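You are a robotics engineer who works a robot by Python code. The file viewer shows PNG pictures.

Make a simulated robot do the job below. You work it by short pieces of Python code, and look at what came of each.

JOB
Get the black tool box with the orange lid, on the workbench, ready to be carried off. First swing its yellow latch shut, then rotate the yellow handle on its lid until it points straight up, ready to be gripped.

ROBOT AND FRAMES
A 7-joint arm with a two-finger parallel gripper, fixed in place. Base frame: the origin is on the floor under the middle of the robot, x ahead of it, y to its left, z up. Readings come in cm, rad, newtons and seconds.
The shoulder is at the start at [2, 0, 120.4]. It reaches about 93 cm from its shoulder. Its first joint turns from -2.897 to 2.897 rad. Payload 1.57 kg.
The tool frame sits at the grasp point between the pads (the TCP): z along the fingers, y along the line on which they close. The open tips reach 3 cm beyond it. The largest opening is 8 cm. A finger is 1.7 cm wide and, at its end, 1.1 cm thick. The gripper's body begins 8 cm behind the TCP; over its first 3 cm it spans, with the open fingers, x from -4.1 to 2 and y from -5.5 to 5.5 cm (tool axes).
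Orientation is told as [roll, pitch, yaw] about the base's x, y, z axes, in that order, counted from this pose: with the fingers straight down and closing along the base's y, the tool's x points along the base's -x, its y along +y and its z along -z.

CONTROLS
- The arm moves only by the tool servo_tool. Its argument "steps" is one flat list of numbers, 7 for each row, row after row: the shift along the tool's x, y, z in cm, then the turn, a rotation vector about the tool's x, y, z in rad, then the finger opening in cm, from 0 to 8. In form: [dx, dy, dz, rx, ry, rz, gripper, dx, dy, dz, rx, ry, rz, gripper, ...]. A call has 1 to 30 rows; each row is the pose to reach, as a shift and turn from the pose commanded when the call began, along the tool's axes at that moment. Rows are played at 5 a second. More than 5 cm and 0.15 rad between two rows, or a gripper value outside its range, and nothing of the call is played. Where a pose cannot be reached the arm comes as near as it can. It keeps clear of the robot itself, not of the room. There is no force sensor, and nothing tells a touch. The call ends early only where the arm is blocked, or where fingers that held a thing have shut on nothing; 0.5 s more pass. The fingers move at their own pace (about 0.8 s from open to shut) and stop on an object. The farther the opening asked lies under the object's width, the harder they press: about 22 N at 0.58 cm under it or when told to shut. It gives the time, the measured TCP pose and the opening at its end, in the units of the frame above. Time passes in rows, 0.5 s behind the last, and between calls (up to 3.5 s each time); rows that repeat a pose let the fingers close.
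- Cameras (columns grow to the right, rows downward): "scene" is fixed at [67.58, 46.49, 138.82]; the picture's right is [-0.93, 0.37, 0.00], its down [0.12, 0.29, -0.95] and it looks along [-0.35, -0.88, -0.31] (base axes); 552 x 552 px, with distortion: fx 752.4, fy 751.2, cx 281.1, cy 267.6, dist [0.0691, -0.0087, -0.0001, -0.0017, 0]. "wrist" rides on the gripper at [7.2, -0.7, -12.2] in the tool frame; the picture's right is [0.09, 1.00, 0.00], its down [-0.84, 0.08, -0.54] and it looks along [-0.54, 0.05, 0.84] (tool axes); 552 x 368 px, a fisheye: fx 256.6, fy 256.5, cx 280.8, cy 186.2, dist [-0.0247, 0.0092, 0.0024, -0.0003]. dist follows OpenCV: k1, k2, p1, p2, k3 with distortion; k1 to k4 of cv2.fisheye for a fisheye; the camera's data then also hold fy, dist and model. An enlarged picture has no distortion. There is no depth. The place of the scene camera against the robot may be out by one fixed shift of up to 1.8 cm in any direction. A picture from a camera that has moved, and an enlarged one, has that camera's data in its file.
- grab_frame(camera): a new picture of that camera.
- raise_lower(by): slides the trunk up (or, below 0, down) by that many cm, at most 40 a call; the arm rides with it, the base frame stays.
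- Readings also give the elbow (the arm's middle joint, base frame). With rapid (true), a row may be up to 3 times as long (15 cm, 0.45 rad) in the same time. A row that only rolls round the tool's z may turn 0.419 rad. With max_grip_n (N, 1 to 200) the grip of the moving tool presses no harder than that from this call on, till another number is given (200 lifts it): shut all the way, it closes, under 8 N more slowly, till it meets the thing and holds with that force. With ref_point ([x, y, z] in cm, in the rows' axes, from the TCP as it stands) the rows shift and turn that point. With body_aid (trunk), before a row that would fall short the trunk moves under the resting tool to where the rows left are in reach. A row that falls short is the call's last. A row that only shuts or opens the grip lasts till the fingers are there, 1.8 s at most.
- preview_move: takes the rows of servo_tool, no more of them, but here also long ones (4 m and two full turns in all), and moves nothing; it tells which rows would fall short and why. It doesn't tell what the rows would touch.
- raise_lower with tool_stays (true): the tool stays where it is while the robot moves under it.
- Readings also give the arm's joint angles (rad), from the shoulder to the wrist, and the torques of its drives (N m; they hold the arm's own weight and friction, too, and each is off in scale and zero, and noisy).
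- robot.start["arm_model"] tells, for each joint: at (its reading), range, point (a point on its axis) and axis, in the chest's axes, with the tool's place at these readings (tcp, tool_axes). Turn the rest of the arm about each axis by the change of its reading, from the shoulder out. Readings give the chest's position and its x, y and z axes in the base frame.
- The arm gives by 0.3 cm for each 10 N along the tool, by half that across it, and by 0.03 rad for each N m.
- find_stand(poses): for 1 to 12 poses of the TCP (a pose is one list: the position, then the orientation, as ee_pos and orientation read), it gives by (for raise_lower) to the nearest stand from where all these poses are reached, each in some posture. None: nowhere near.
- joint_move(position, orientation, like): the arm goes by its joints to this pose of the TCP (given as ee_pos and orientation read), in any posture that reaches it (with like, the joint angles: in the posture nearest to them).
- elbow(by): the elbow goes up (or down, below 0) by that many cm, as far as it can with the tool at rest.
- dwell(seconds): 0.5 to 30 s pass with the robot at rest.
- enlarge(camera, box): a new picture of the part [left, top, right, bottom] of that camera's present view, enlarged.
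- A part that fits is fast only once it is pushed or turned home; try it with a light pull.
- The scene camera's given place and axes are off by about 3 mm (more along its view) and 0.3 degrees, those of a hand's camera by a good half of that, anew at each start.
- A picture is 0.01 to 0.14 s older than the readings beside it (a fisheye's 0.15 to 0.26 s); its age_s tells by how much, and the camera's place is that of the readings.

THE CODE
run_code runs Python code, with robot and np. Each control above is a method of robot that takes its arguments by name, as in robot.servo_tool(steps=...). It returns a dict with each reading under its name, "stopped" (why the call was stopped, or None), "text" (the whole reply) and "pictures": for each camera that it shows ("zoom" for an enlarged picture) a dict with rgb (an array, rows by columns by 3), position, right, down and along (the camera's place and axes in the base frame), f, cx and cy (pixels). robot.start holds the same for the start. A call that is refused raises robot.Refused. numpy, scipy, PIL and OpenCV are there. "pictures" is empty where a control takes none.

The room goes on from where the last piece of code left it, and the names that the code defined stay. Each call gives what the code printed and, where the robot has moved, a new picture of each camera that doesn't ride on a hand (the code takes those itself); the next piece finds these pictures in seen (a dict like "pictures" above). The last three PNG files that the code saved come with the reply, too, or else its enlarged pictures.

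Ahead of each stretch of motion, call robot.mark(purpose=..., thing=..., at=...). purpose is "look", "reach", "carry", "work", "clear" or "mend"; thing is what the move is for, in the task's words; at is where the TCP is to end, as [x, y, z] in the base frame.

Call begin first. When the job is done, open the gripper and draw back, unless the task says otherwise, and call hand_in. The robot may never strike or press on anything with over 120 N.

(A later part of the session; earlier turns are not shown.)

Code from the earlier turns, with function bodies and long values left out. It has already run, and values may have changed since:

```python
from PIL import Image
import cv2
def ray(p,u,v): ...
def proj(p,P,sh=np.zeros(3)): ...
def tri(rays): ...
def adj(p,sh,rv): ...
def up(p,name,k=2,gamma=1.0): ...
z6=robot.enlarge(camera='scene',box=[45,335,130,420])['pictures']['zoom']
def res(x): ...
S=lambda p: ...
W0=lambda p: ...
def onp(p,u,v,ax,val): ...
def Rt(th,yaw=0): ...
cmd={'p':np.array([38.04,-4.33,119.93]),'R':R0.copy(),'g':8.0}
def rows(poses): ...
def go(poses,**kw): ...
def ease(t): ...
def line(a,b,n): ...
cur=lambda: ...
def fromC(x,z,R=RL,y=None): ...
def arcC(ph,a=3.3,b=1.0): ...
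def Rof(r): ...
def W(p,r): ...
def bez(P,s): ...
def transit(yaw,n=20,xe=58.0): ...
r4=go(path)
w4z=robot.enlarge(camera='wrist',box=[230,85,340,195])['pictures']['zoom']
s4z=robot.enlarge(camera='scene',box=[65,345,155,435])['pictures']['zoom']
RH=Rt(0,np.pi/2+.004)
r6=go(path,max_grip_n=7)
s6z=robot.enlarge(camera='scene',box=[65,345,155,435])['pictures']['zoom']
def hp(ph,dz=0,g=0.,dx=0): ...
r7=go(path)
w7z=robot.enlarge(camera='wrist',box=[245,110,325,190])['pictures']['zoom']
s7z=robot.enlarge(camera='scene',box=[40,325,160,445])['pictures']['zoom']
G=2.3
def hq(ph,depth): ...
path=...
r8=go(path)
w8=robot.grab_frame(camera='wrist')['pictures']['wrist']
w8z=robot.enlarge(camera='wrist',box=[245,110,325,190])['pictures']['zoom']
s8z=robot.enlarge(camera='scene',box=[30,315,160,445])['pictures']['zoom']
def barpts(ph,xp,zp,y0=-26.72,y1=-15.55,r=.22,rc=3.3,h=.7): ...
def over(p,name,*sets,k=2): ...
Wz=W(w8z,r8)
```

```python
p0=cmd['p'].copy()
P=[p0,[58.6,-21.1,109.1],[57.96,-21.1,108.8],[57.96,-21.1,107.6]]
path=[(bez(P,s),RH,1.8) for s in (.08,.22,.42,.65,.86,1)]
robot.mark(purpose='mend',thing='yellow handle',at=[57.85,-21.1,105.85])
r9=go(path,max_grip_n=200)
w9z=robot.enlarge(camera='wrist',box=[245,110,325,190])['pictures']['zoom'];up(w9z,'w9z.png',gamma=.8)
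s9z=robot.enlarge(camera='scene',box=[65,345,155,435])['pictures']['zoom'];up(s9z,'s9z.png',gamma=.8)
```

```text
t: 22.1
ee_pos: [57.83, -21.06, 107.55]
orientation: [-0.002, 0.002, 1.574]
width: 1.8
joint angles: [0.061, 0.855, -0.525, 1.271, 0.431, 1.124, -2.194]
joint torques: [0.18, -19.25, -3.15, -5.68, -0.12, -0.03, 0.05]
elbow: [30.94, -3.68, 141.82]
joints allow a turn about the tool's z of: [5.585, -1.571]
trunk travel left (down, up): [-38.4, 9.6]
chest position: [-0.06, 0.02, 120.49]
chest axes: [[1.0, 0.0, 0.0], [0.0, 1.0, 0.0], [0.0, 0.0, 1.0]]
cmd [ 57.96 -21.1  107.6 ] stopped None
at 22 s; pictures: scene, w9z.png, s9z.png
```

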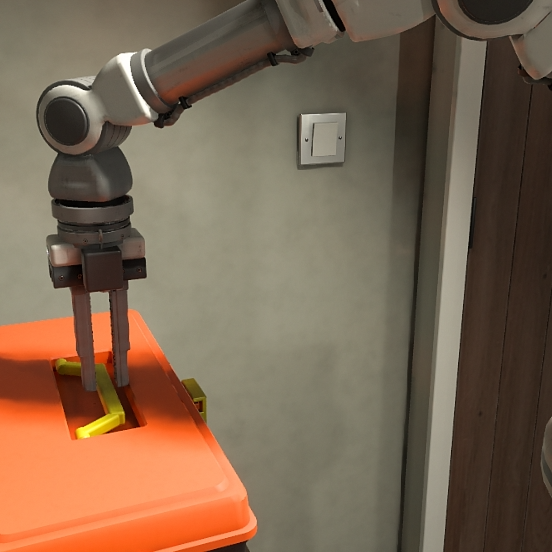

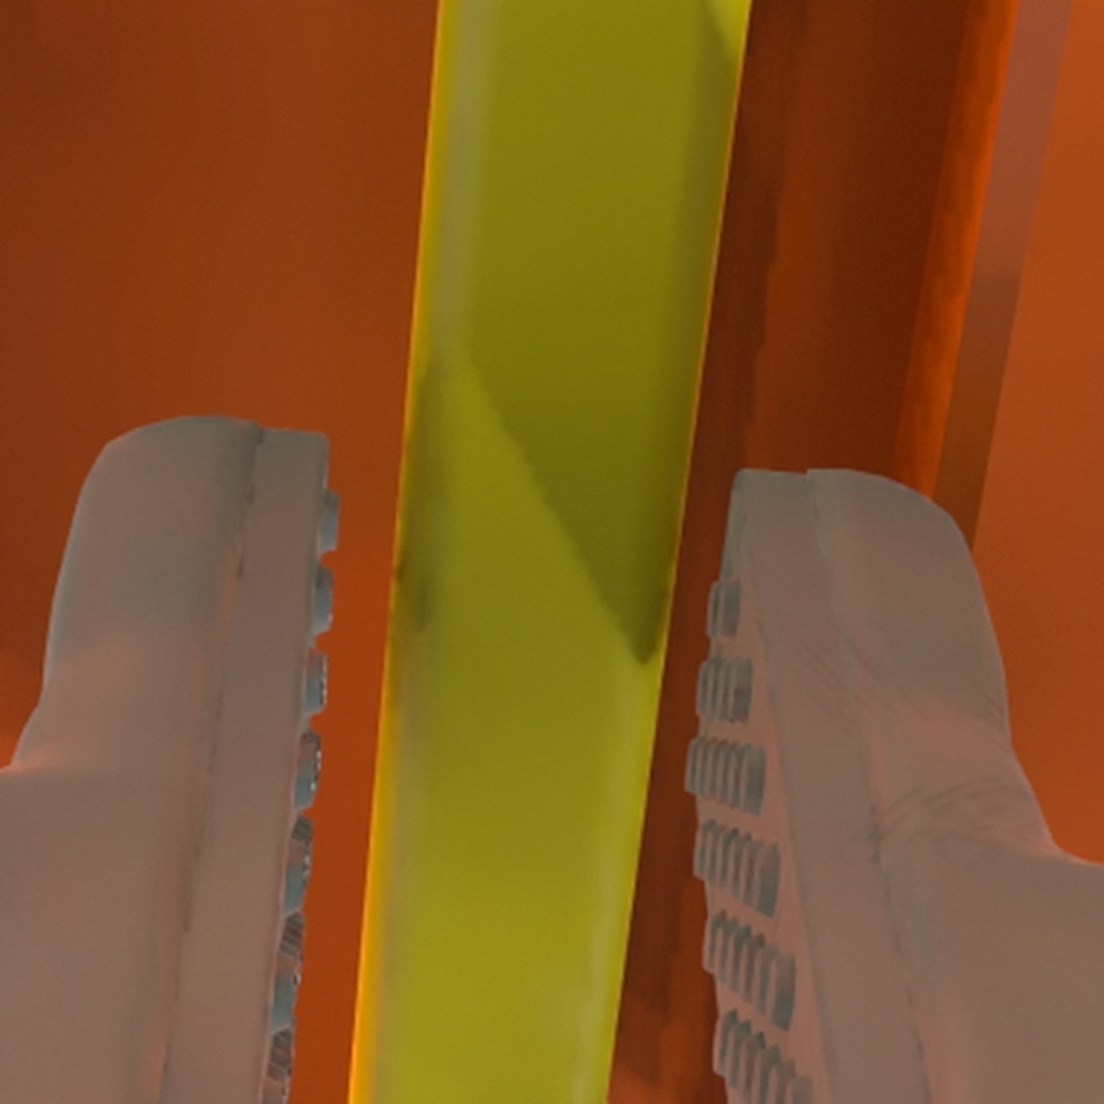

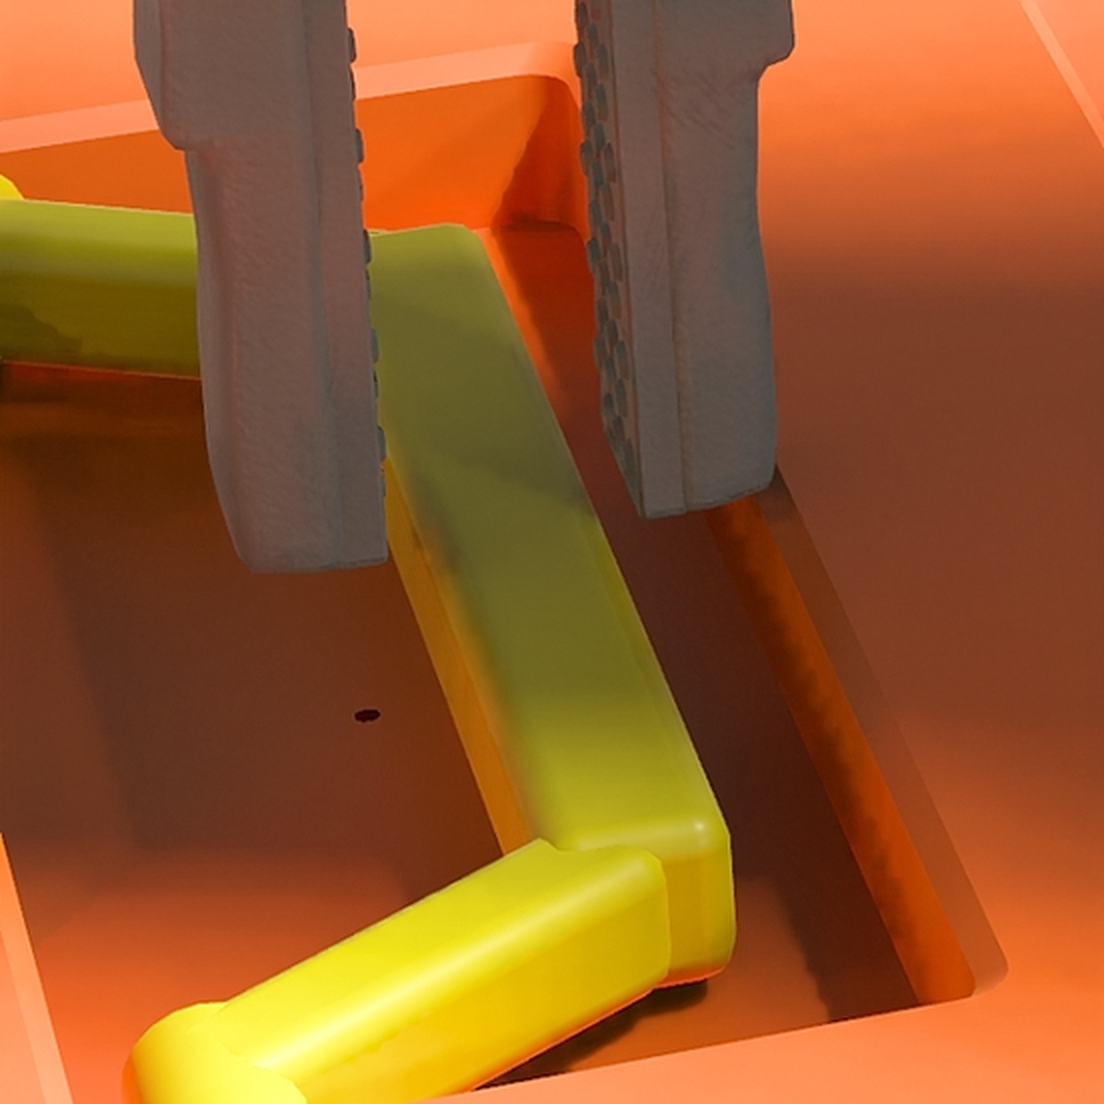

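```python
path=[(np.array([x,-21.1,z]),RH,1.8) for x,z in ((58.04,107.45),(58.02,107.1),(58.0,106.7),(57.99,106.3),(57.99,106.0),(57.98,105.87))]+[(np.array([x,-21.1,105.83]),RH,0.) for x in (57.93,57.86,57.8)]
robot.mark(purpose='mend',thing='yellow handle',at=[57.8,-21.1,105.83])
r10=go(path,max_grip_n=3)
w10z=robot.enlarge(camera='wrist',box=[245,110,325,190])['pictures']['zoom'];up(w10z,'w10z.png',gamma=.8)
s10z=robot.enlarge(camera='scene',box=[65,345,155,435])['pictures']['zoom'];up(s10z,'s10z.png',gamma=.8)
```

```text
t: 24.6
ee_pos: [57.95, -20.97, 105.89]
orientation: [0.0, 0.004, 1.574]
width: 1.4
joint angles: [0.066, 0.874, -0.513, 1.283, 0.435, 1.093, -2.197]
joint torques: [0.25, -19.36, -2.33, -5.6, 0.14, -0.11, -0.06]
elbow: [31.29, -3.53, 141.06]
joints allow a turn about the tool's z of: [5.585, -1.571]
trunk travel left (down, up): [-38.4, 9.6]
chest position: [-0.07, 0.02, 120.49]
chest axes: [[1.0, 0.0, 0.0001], [0.0, 1.0, 0.0], [-0.0001, 0.0, 1.0]]
cmd [ 57.8  -21.1  105.83] stopped None
at 25 s; pictures: scene, w10z.png, s10z.png
```

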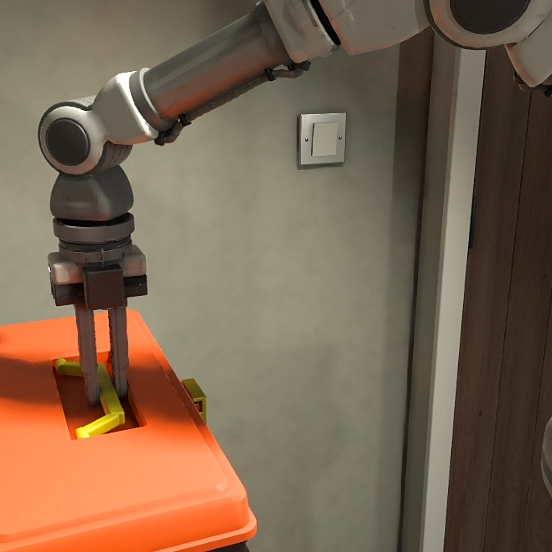

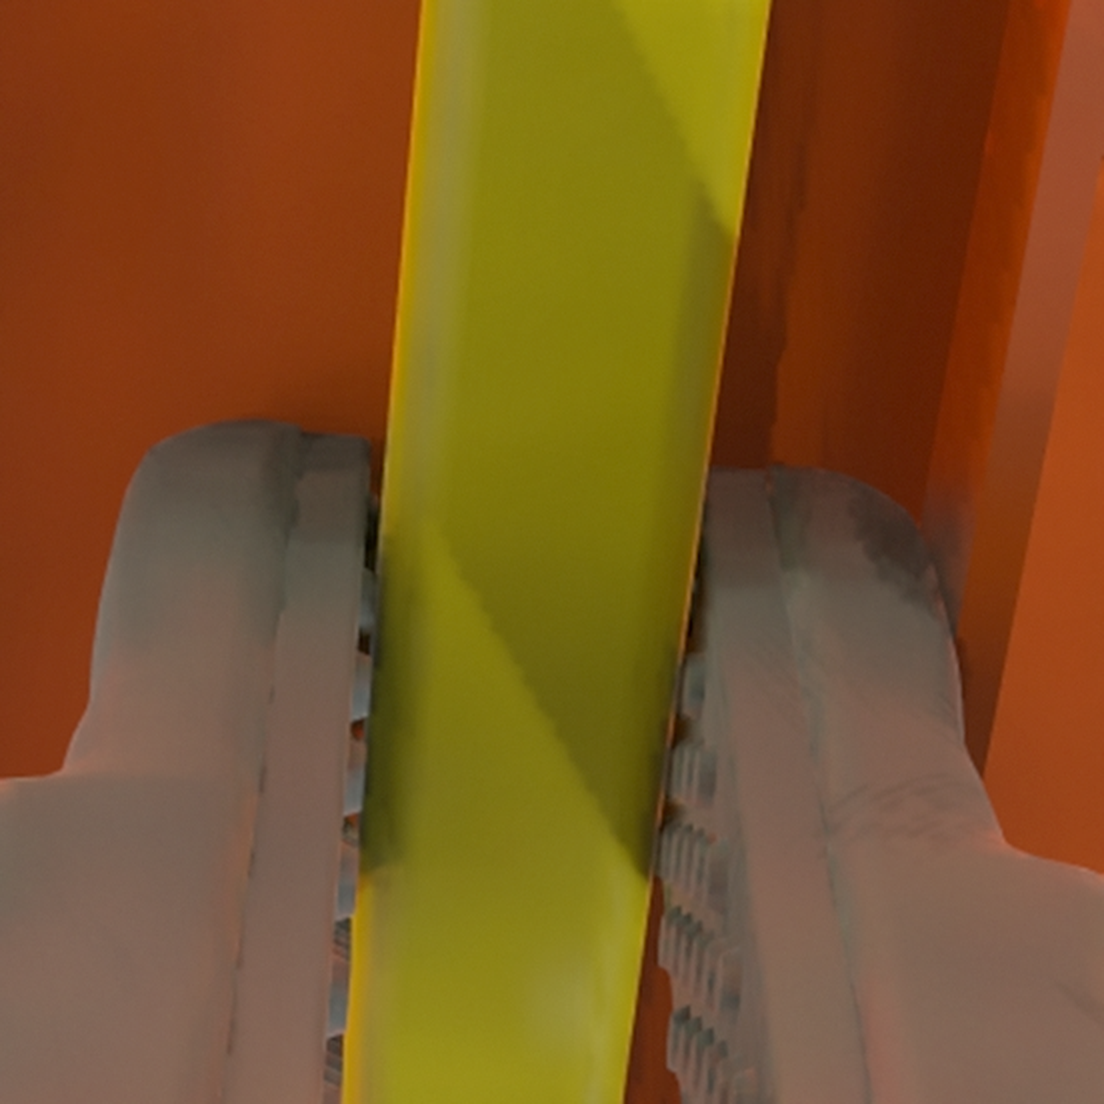

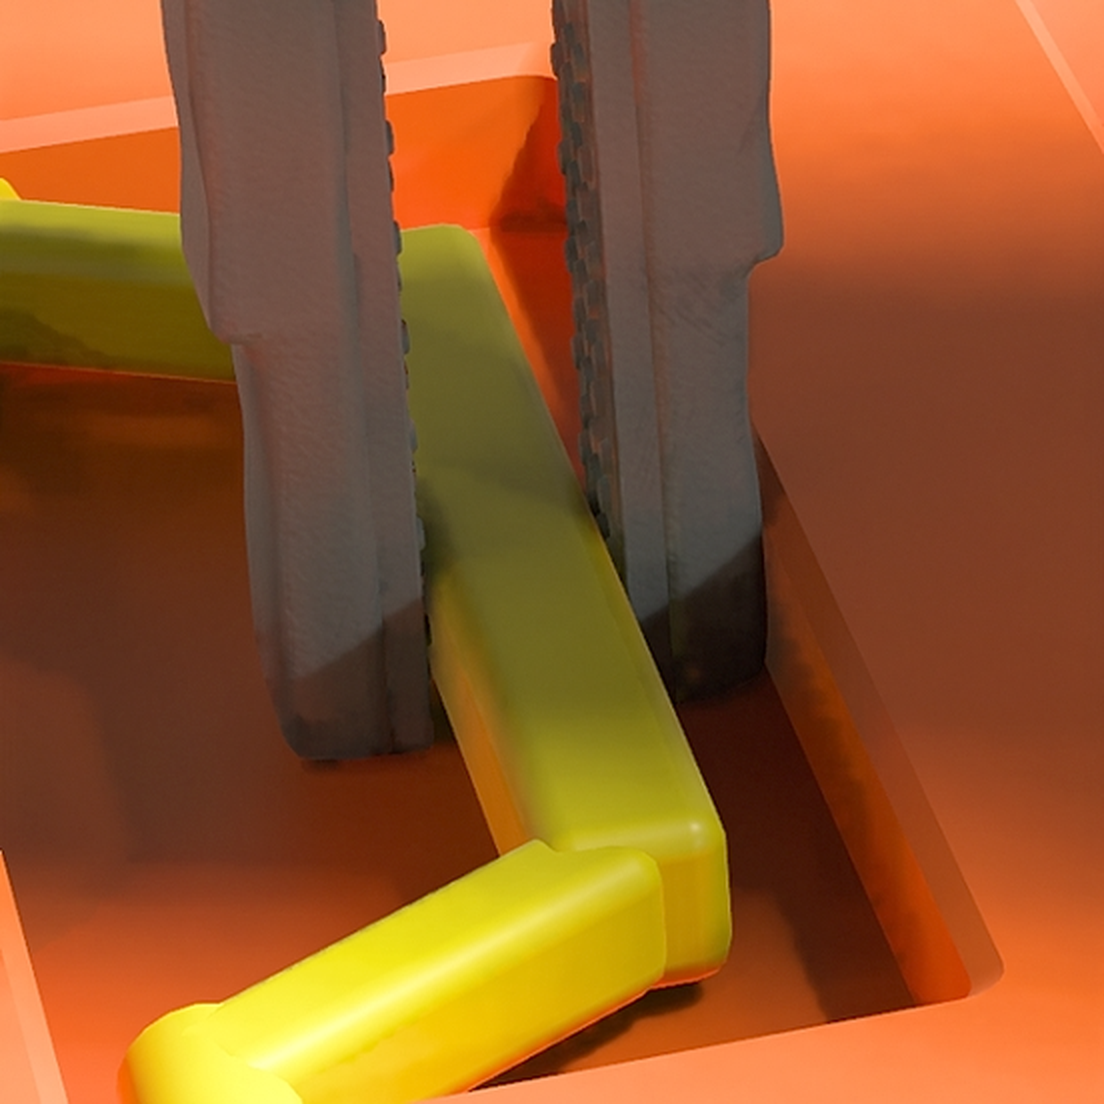

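```python
path=[(np.array([x,-21.1,z]),RH,0.) for x,z in ((57.7,105.92),(57.66,106.15),(57.68,106.45),(57.74,106.75))]
robot.mark(purpose='work',thing='yellow handle',at=[61.2,-21.1,109.2])
r11=go(path)
w11z=robot.enlarge(camera='wrist',box=[245,110,325,190])['pictures']['zoom'];up(w11z,'w11z.png',gamma=.8)
s11z=robot.enlarge(camera='scene',box=[65,345,155,435])['pictures']['zoom']
over(S(s11z),'o11.png',barpts(12,61.25,103.6),barpts(18,61.25,103.6))
```

```text
t: 26.2
ee_pos: [57.79, -20.82, 106.57]
orientation: [0.001, 0.0, 1.574]
width: 1.62
joint angles: [0.07, 0.864, -0.513, 1.278, 0.429, 1.108, -2.196]
joint torques: [1.95, -19.84, -4.39, -6.4, -0.51, 0.0, -0.07]
elbow: [31.3, -3.78, 141.2]
joints allow a turn about the tool's z of: [5.585, -1.571]
trunk travel left (down, up): [-38.4, 9.6]
chest position: [-0.04, 0.03, 120.49]
chest axes: [[1.0, 0.0, -0.0003], [0.0, 1.0, -0.0001], [0.0003, 0.0001, 1.0]]
cmd [ 57.74 -21.1  106.75] stopped None
at 26 s; pictures: scene, w11z.png, o11.png
```

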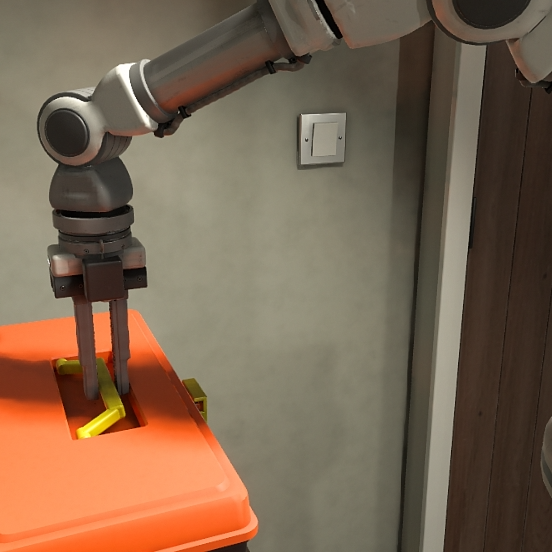

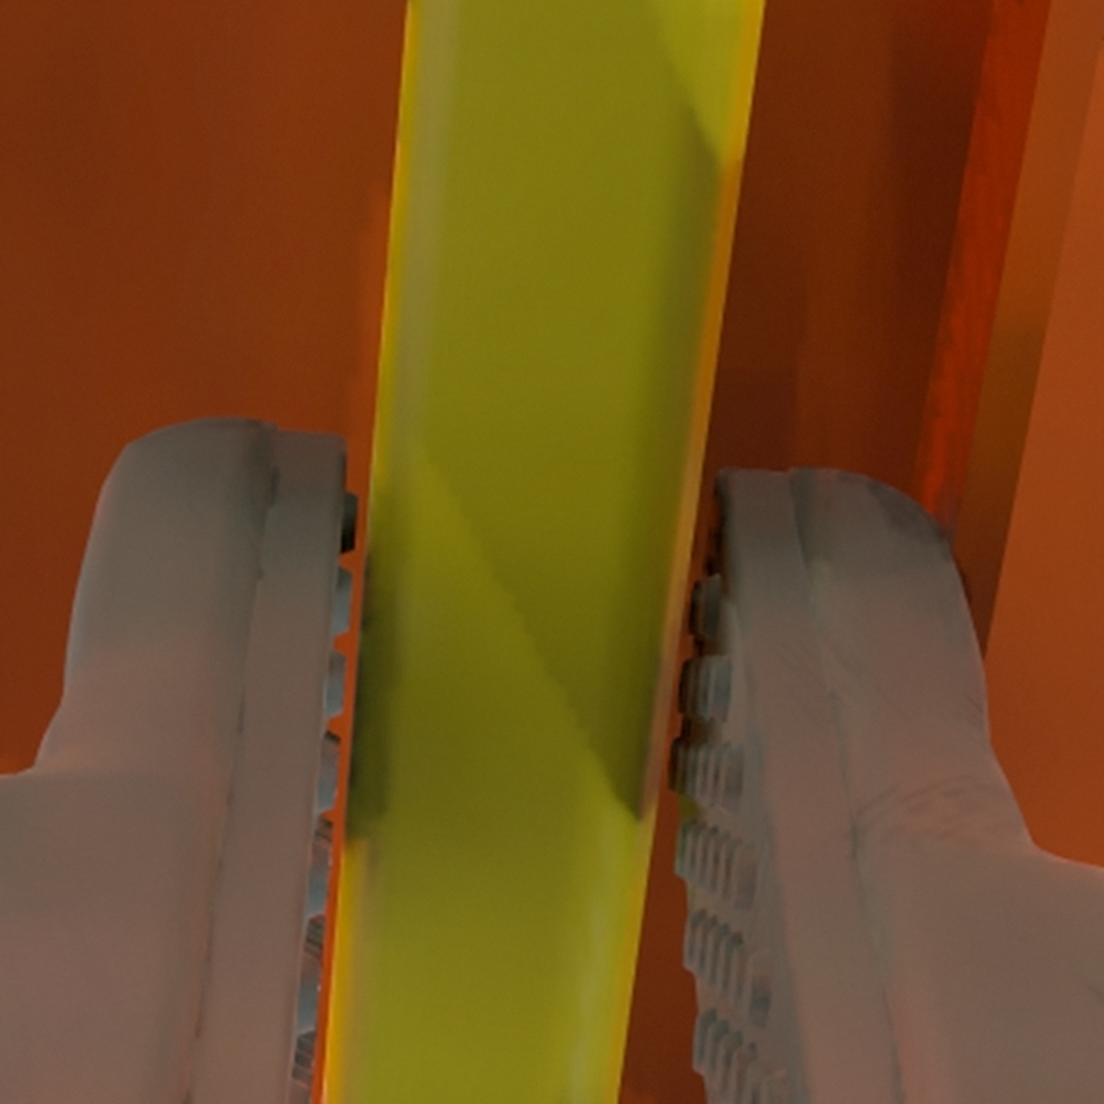

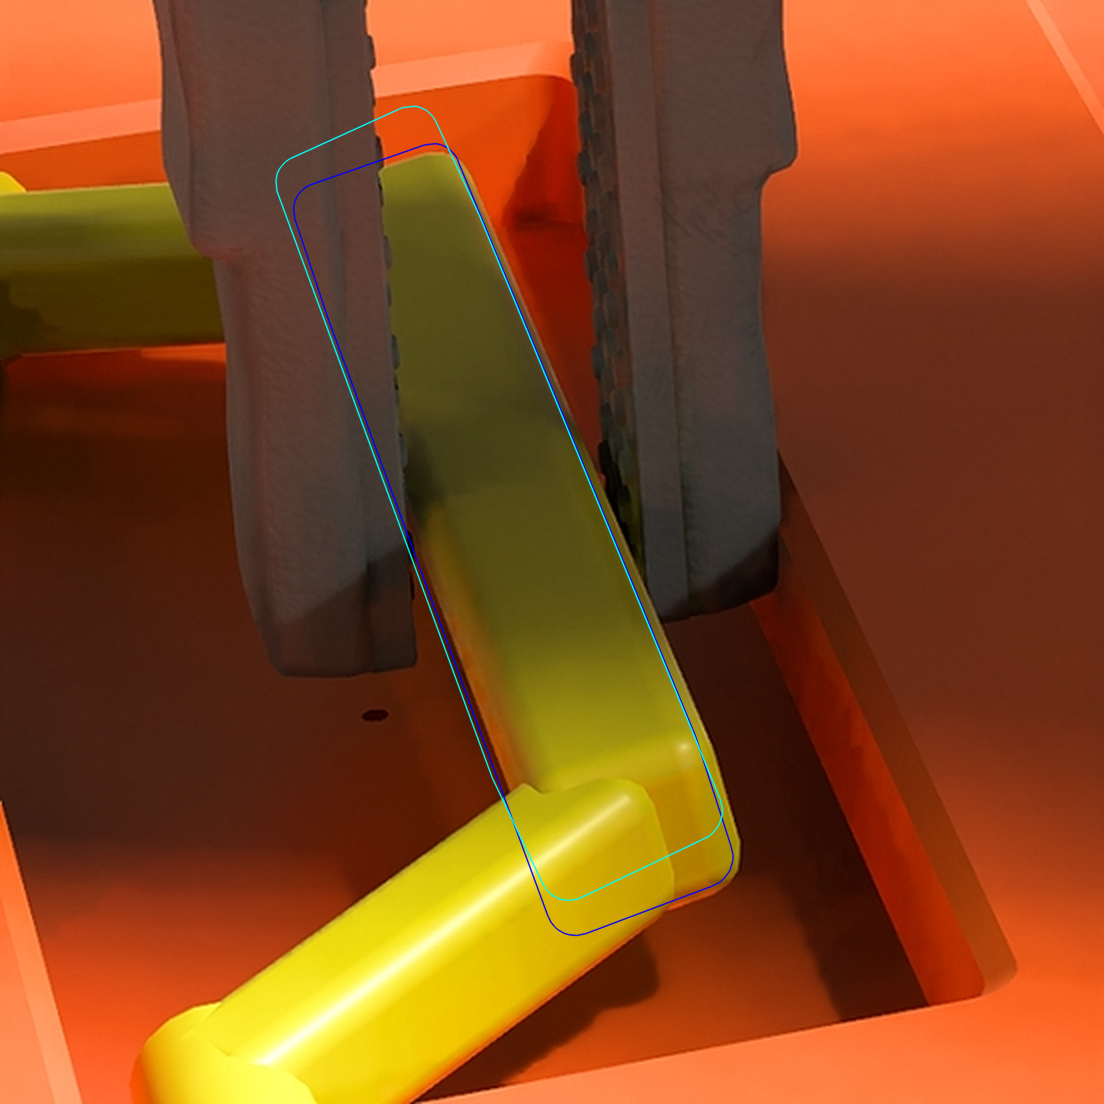

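```python
path=[hp(p,dz=dz,dx=dx) for p,dx,dz in ((16,-.08,-.03),(22,-.04,-.05),(28,0,-.07),(34,.04,-.08),(40,.08,-.1),(46,.12,-.12),(52,.16,-.16),(58,.2,-.24),(63,.22,-.34),(67,.22,-.45))]
print(np.array([p[0] for p in path]))
r12=go(path)
w12z=robot.enlarge(camera='wrist',box=[245,110,325,190])['pictures']['zoom'];up(w12z,'w12z.png',gamma=.8)
s12z=robot.enlarge(camera='scene',box=[30,315,160,445])['pictures']['zoom']
over(S(s12z),'o12.png',barpts(70,61.25,103.6))
```

```text
[[ 57.848 -21.1   107.017]
 [ 58.    -21.1   107.414]
 [ 58.186 -21.1   107.8  ]
 [ 58.404 -21.1   108.183]
 [ 58.652 -21.1   108.536]
 [ 58.928 -21.1   108.867]
 [ 59.228 -21.1   109.15 ]
 [ 59.551 -21.1   109.364]
 [ 59.822 -21.1   109.483]
 [ 60.031 -21.1   109.53 ]]
t: 28.9
ee_pos: [60.07, -21.02, 109.56]
orientation: [-0.002, 0.0, 1.574]
width: 1.69
joint angles: [0.087, 0.89, -0.508, 1.126, 0.415, 1.22, -2.147]
joint torques: [0.9, -19.72, -2.6, -5.46, -0.14, -0.04, 0.0]
elbow: [31.6, -4.13, 140.91]
joints allow a turn about the tool's z of: [5.411, -1.222]
trunk travel left (down, up): [-38.4, 9.6]
chest position: [-0.06, 0.02, 120.49]
chest axes: [[1.0, 0.0, 0.0], [0.0, 1.0, 0.0], [0.0, 0.0, 1.0]]
cmd [ 60.031 -21.1   109.53 ] stopped None
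at 29 s; pictures: scene, w12z.png, o12.png
```

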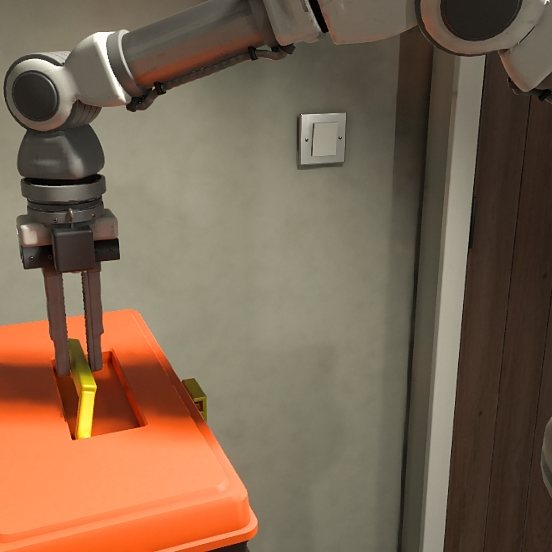

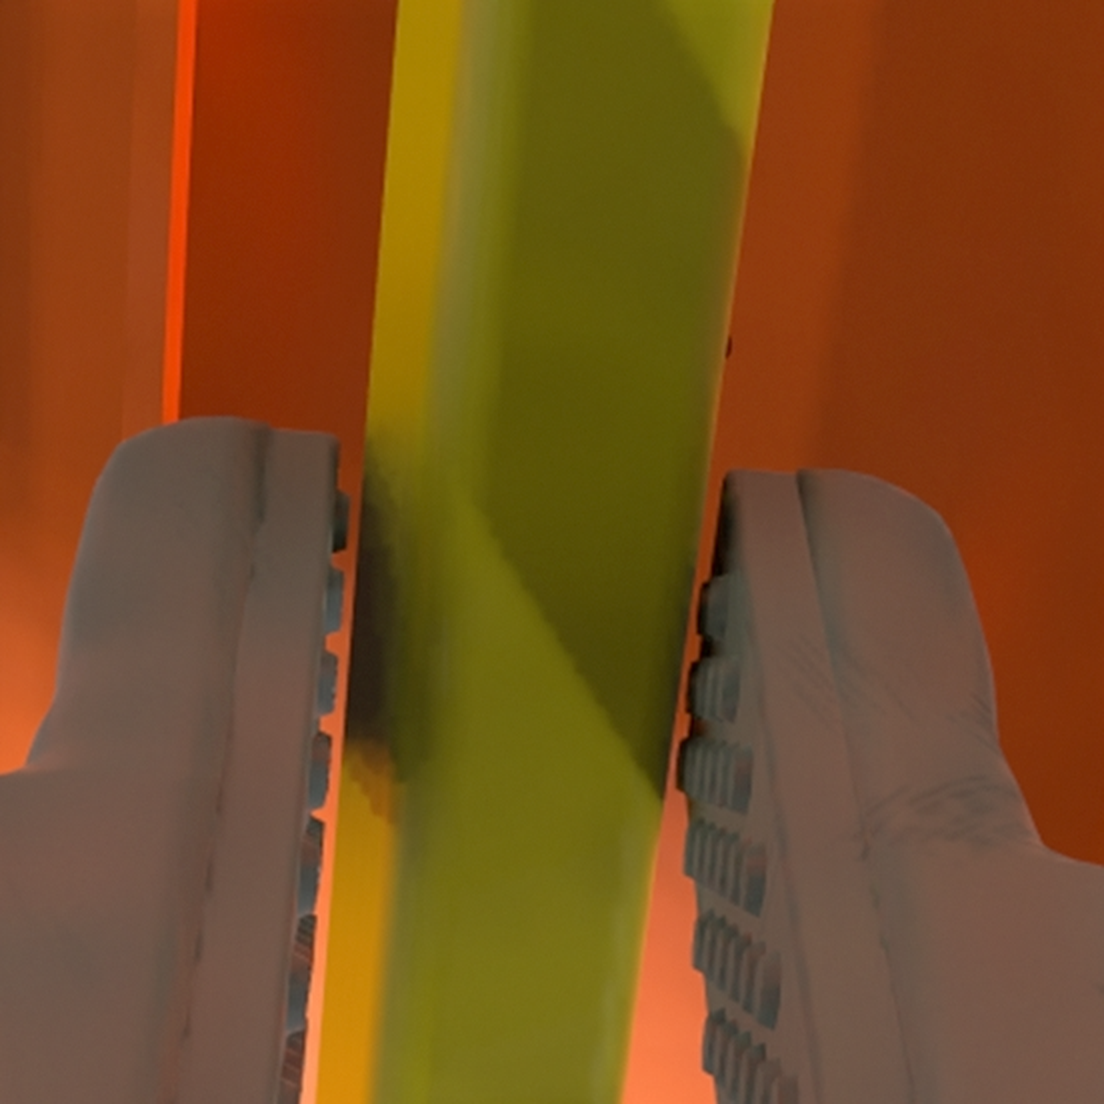

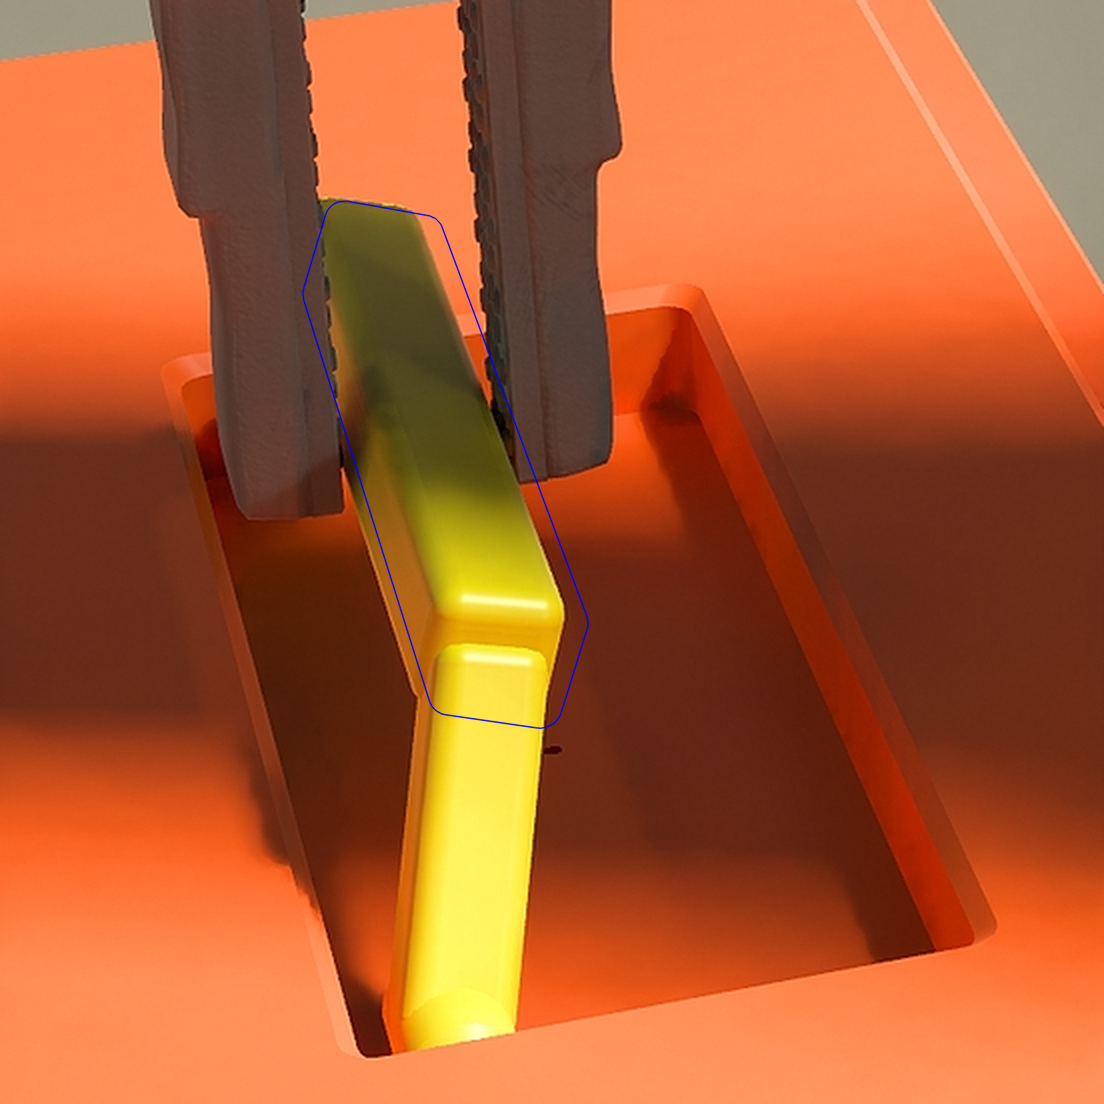

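```python
path=[(np.array([x,-21.1,z]),RH,0.) for x,z in ((60.25,109.56),(60.55,109.57),(60.85,109.55),(61.05,109.52))]
robot.mark(purpose='work',thing='yellow handle',at=[61.05,-21.1,109.52])
r13=go(path)
w13=robot.grab_frame(camera='wrist')['pictures']['wrist'];up(w13,'w13.png')
s13z=robot.enlarge(camera='scene',box=[30,315,160,445])['pictures']['zoom']
over(S(s13z),'o13.png',barpts(90,61.22,103.6))
```

```text
t: 30.3
ee_pos: [61.04, -21.13, 109.52]
orientation: [0.002, 0.001, 1.573]
width: 1.4
joint angles: [0.099, 0.923, -0.501, 1.063, 0.415, 1.25, -2.129]
joint torques: [-1.03, -19.93, -2.08, -6.31, 0.22, -0.18, 0.01]
elbow: [32.22, -4.73, 139.71]
joints allow a turn about the tool's z of: [5.411, -1.047]
trunk travel left (down, up): [-38.4, 9.6]
chest position: [-0.07, 0.01, 120.49]
chest axes: [[1.0, 0.0, 0.0001], [0.0, 1.0, 0.0001], [-0.0001, -0.0001, 1.0]]
cmd [ 61.05 -21.1  109.52] stopped None
at 30 s; pictures: scene, w13.png, o13.png
```

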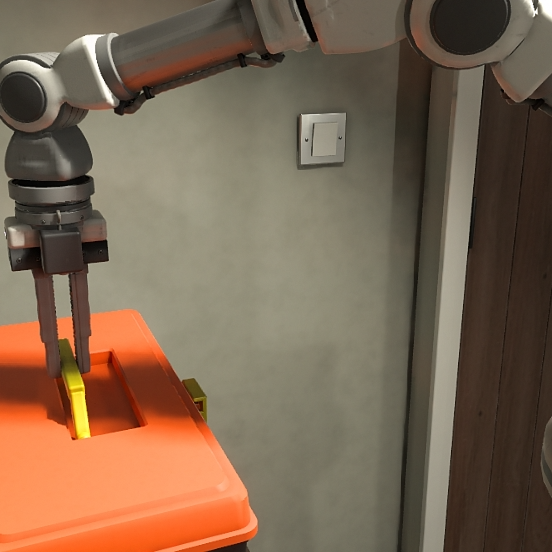

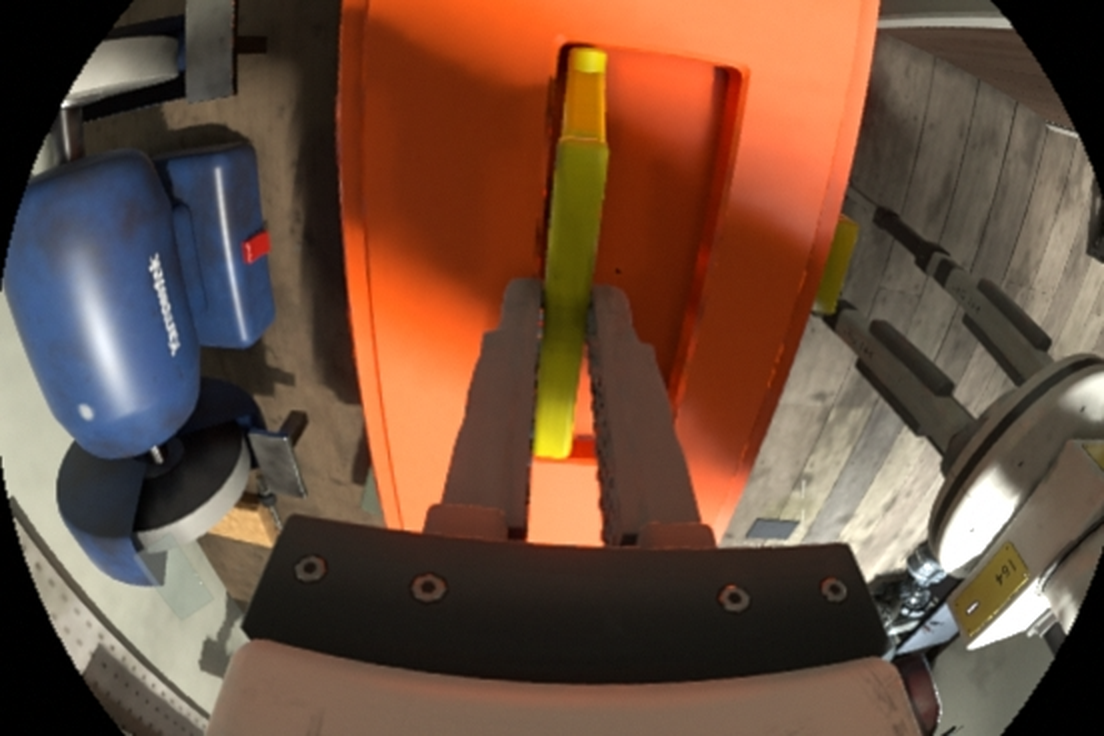

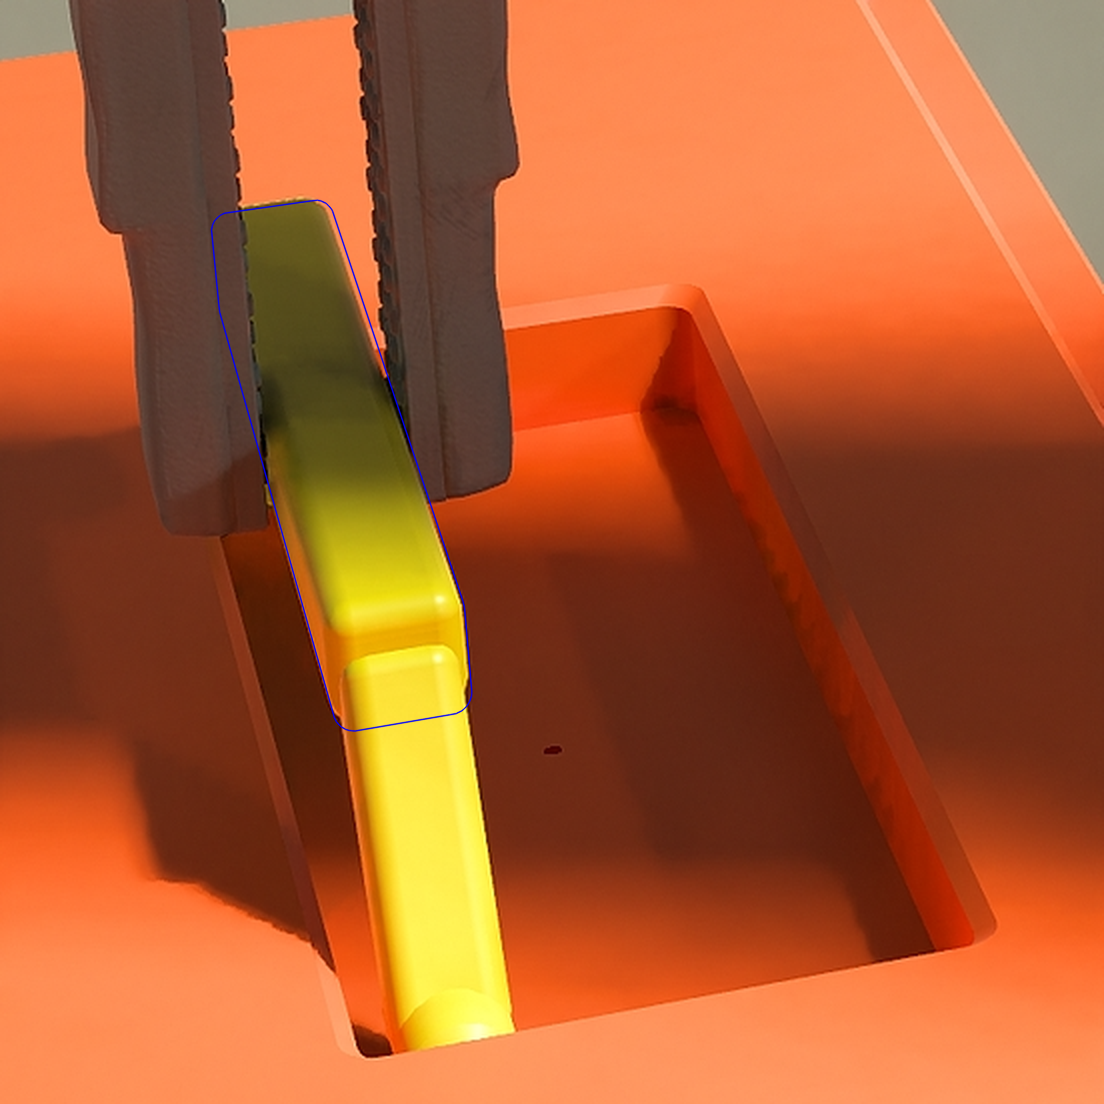

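```python
robot.mark(purpose='clear',thing='yellow handle',at=[55,-21.1,121])
r14=go([(cmd['p'].copy(),RH,2.8)],max_grip_n=200)
w14=robot.grab_frame(camera='wrist')['pictures']['wrist'];up(w14,'w14.png')
s14z=robot.enlarge(camera='scene',box=[30,315,160,445])['pictures']['zoom']
over(S(s14z),'o14.png',barpts(90,61.22,103.6))
```

```text
t: 30.9
ee_pos: [61.05, -21.11, 109.51]
orientation: [0.002, 0.001, 1.573]
width: 2.79
joint angles: [0.098, 0.923, -0.501, 1.063, 0.415, 1.25, -2.129]
joint torques: [0.6, -20.55, -2.68, -5.78, -0.04, -0.11, -0.04]
elbow: [32.22, -4.73, 139.71]
joints allow a turn about the tool's z of: [5.411, -1.047]
trunk travel left (down, up): [-38.4, 9.6]
chest position: [-0.06, 0.02, 120.49]
chest axes: [[1.0, 0.0, 0.0], [0.0, 1.0, 0.0], [0.0, 0.0, 1.0]]
cmd [ 61.05 -21.1  109.52] stopped None
at 31 s; pictures: scene, w14.png, o14.png
```

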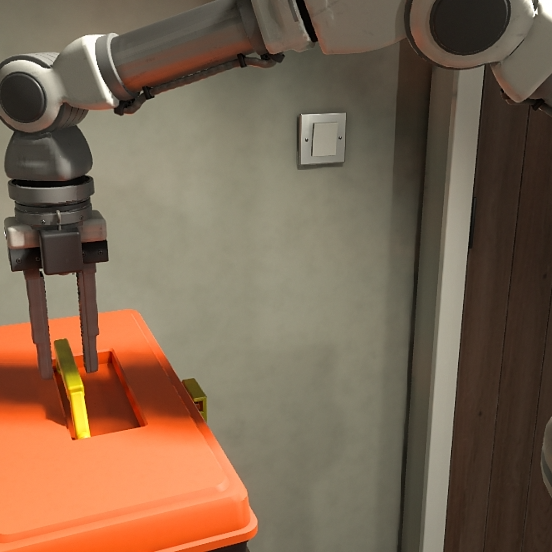

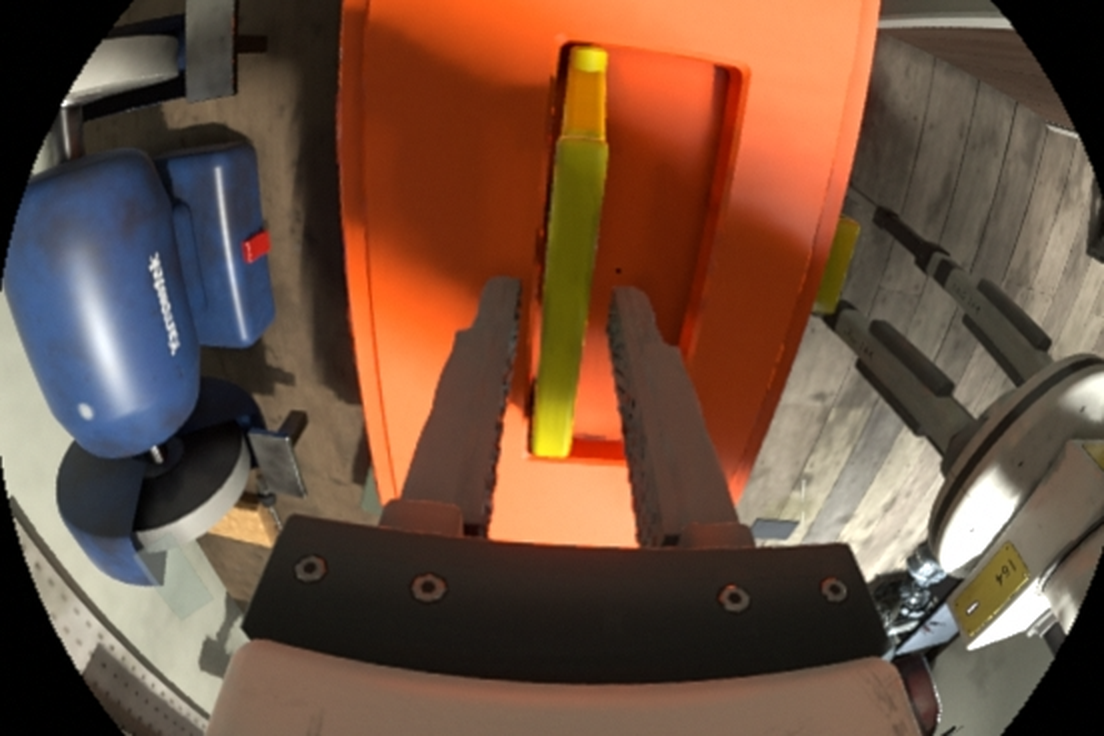

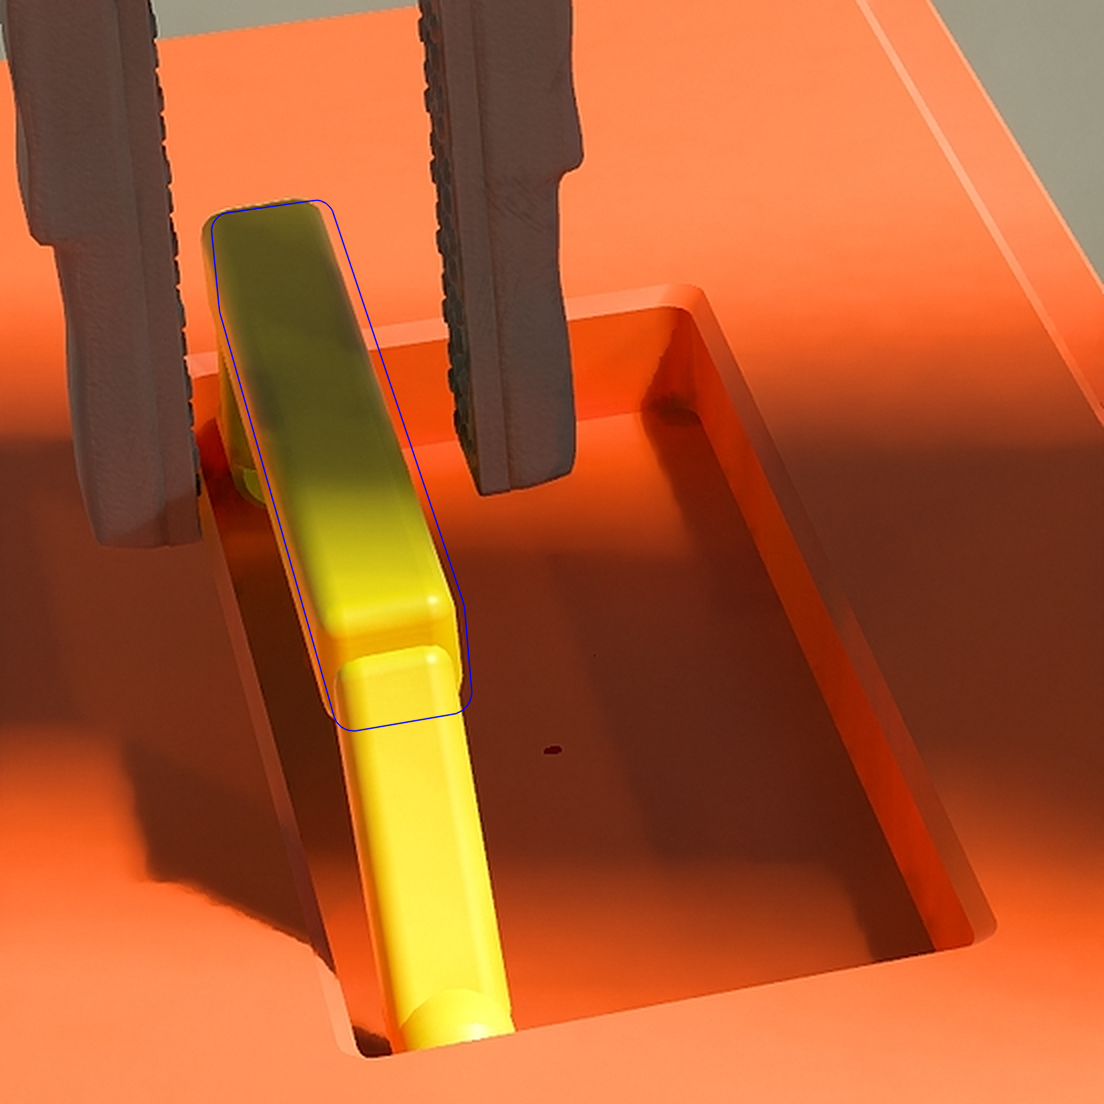

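```python
rr=robot.enlarge(camera='scene',box=[30,315,160,445]);s15z=rr['pictures']['zoom'];print(rr['text'][:300])
over(S(s15z),'o15.png',barpts(90,61.22,103.6))
def edge(p,rows_=(330,340,360,380)):
    a=p['rgb'].astype(float);o=[]
    for v in rows_:
        g=a[v,205:270,1];t=(g[:8].mean()+g[-8:].mean())/2;i=np.where(g>t)[0].max();o.append(205+i+(g[i]-t)/(g[i]-g[i+1]))
    return np.array(o)
for p in (s13z,s14z,s15z):print(edge(p))
```

```text
4.26 times; it has an f, cx and cy of its own
[232.797 232.839 233.651 236.742]
[229.854 230.442 231.198 234.475]
[229.867 230.438 231.198 234.484]
at 31 s; pictures: o15.png
```

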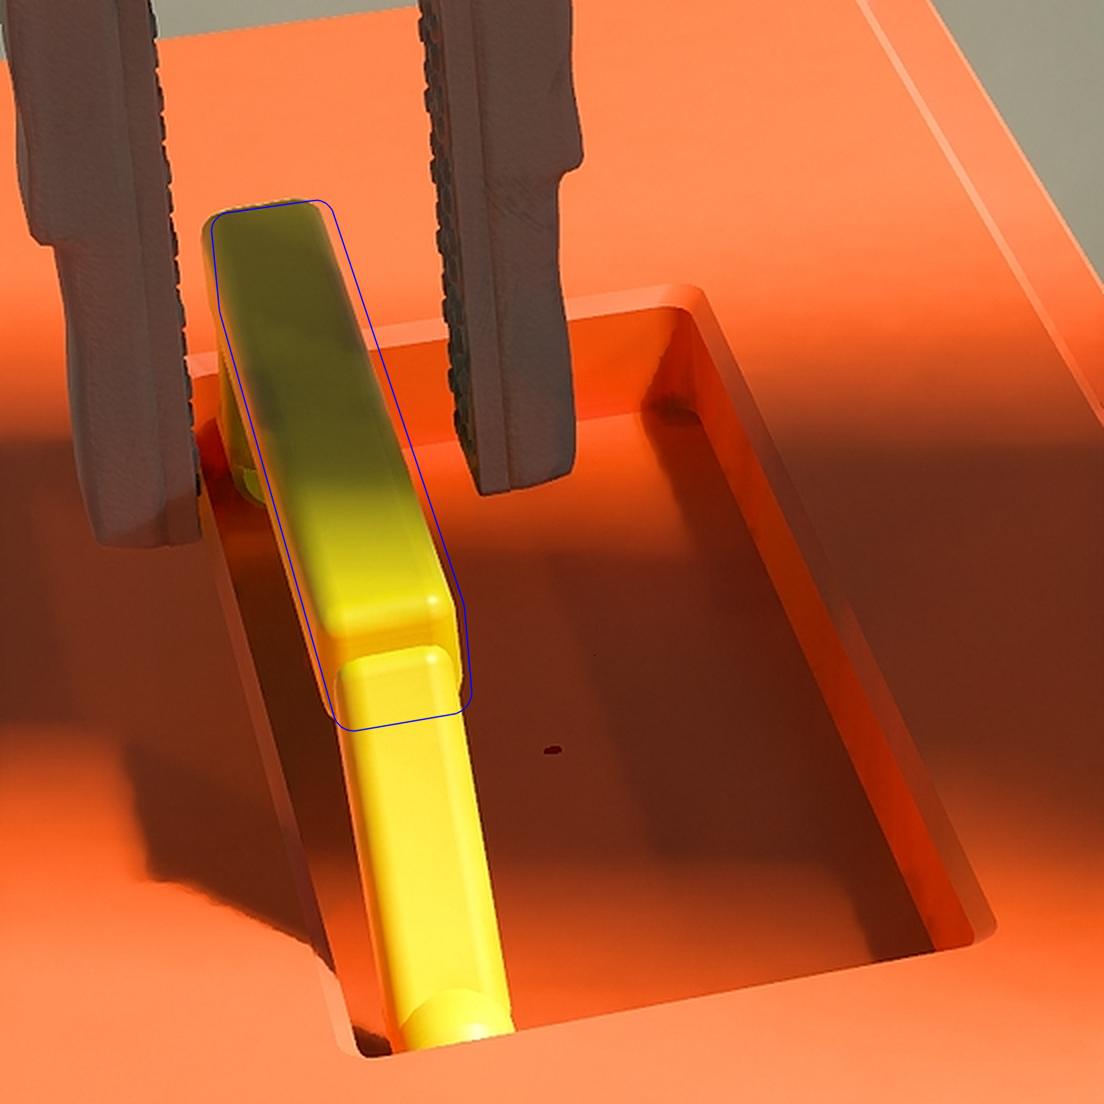

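```python
p0=cmd['p'].copy()
P=[p0,p0+[0,0,5],p0+[0,0,10],[55,-21.1,122]]
path=[(bez(P,ease(i/9)),RH,min(8.,2.8+1.3*i)) for i in range(1,10)]
print(robot.preview_move(steps=rows(path))['text'])
robot.mark(purpose='clear',thing='yellow handle',at=[55,-21.1,122])
r16=go(path)
w16=robot.grab_frame(camera='wrist')['pictures']['wrist'];up(w16,'w16.png')
s16z=robot.enlarge(camera='scene',box=[30,315,160,445])['pictures']['zoom'];print(edge(s16z))
over(S(s16z),'o16.png',barpts(90,61.22,103.6))
s16y=robot.enlarge(camera='scene',box=[175,370,235,430])['pictures']['zoom'];up(s16y,'s16y.png',gamma=.9)
```

```text
every row is in reach
t: 33.2
ee_pos: [54.97, -21.1, 121.86]
orientation: [0.0, 0.001, 1.574]
width: 7.99
joint angles: [0.059, 0.653, -0.562, 1.182, 0.335, 1.396, -2.157]
joint torques: [0.33, -17.61, -2.33, -6.26, -0.16, 0.05, 0.03]
elbow: [25.86, -3.2, 147.31]
joints allow a turn about the tool's z of: [5.585, -1.047]
trunk travel left (down, up): [-38.4, 9.6]
chest position: [-0.06, 0.02, 120.44]
chest axes: [[1.0, 0.0, 0.0], [0.0, 1.0, 0.0], [0.0, 0.0, 1.0]]
cmd [ 55.  -21.1 122. ] stopped None
[228.804 229.195 230.269 233.515]
at 33 s; pictures: scene, w16.png, o16.png, s16y.png
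```

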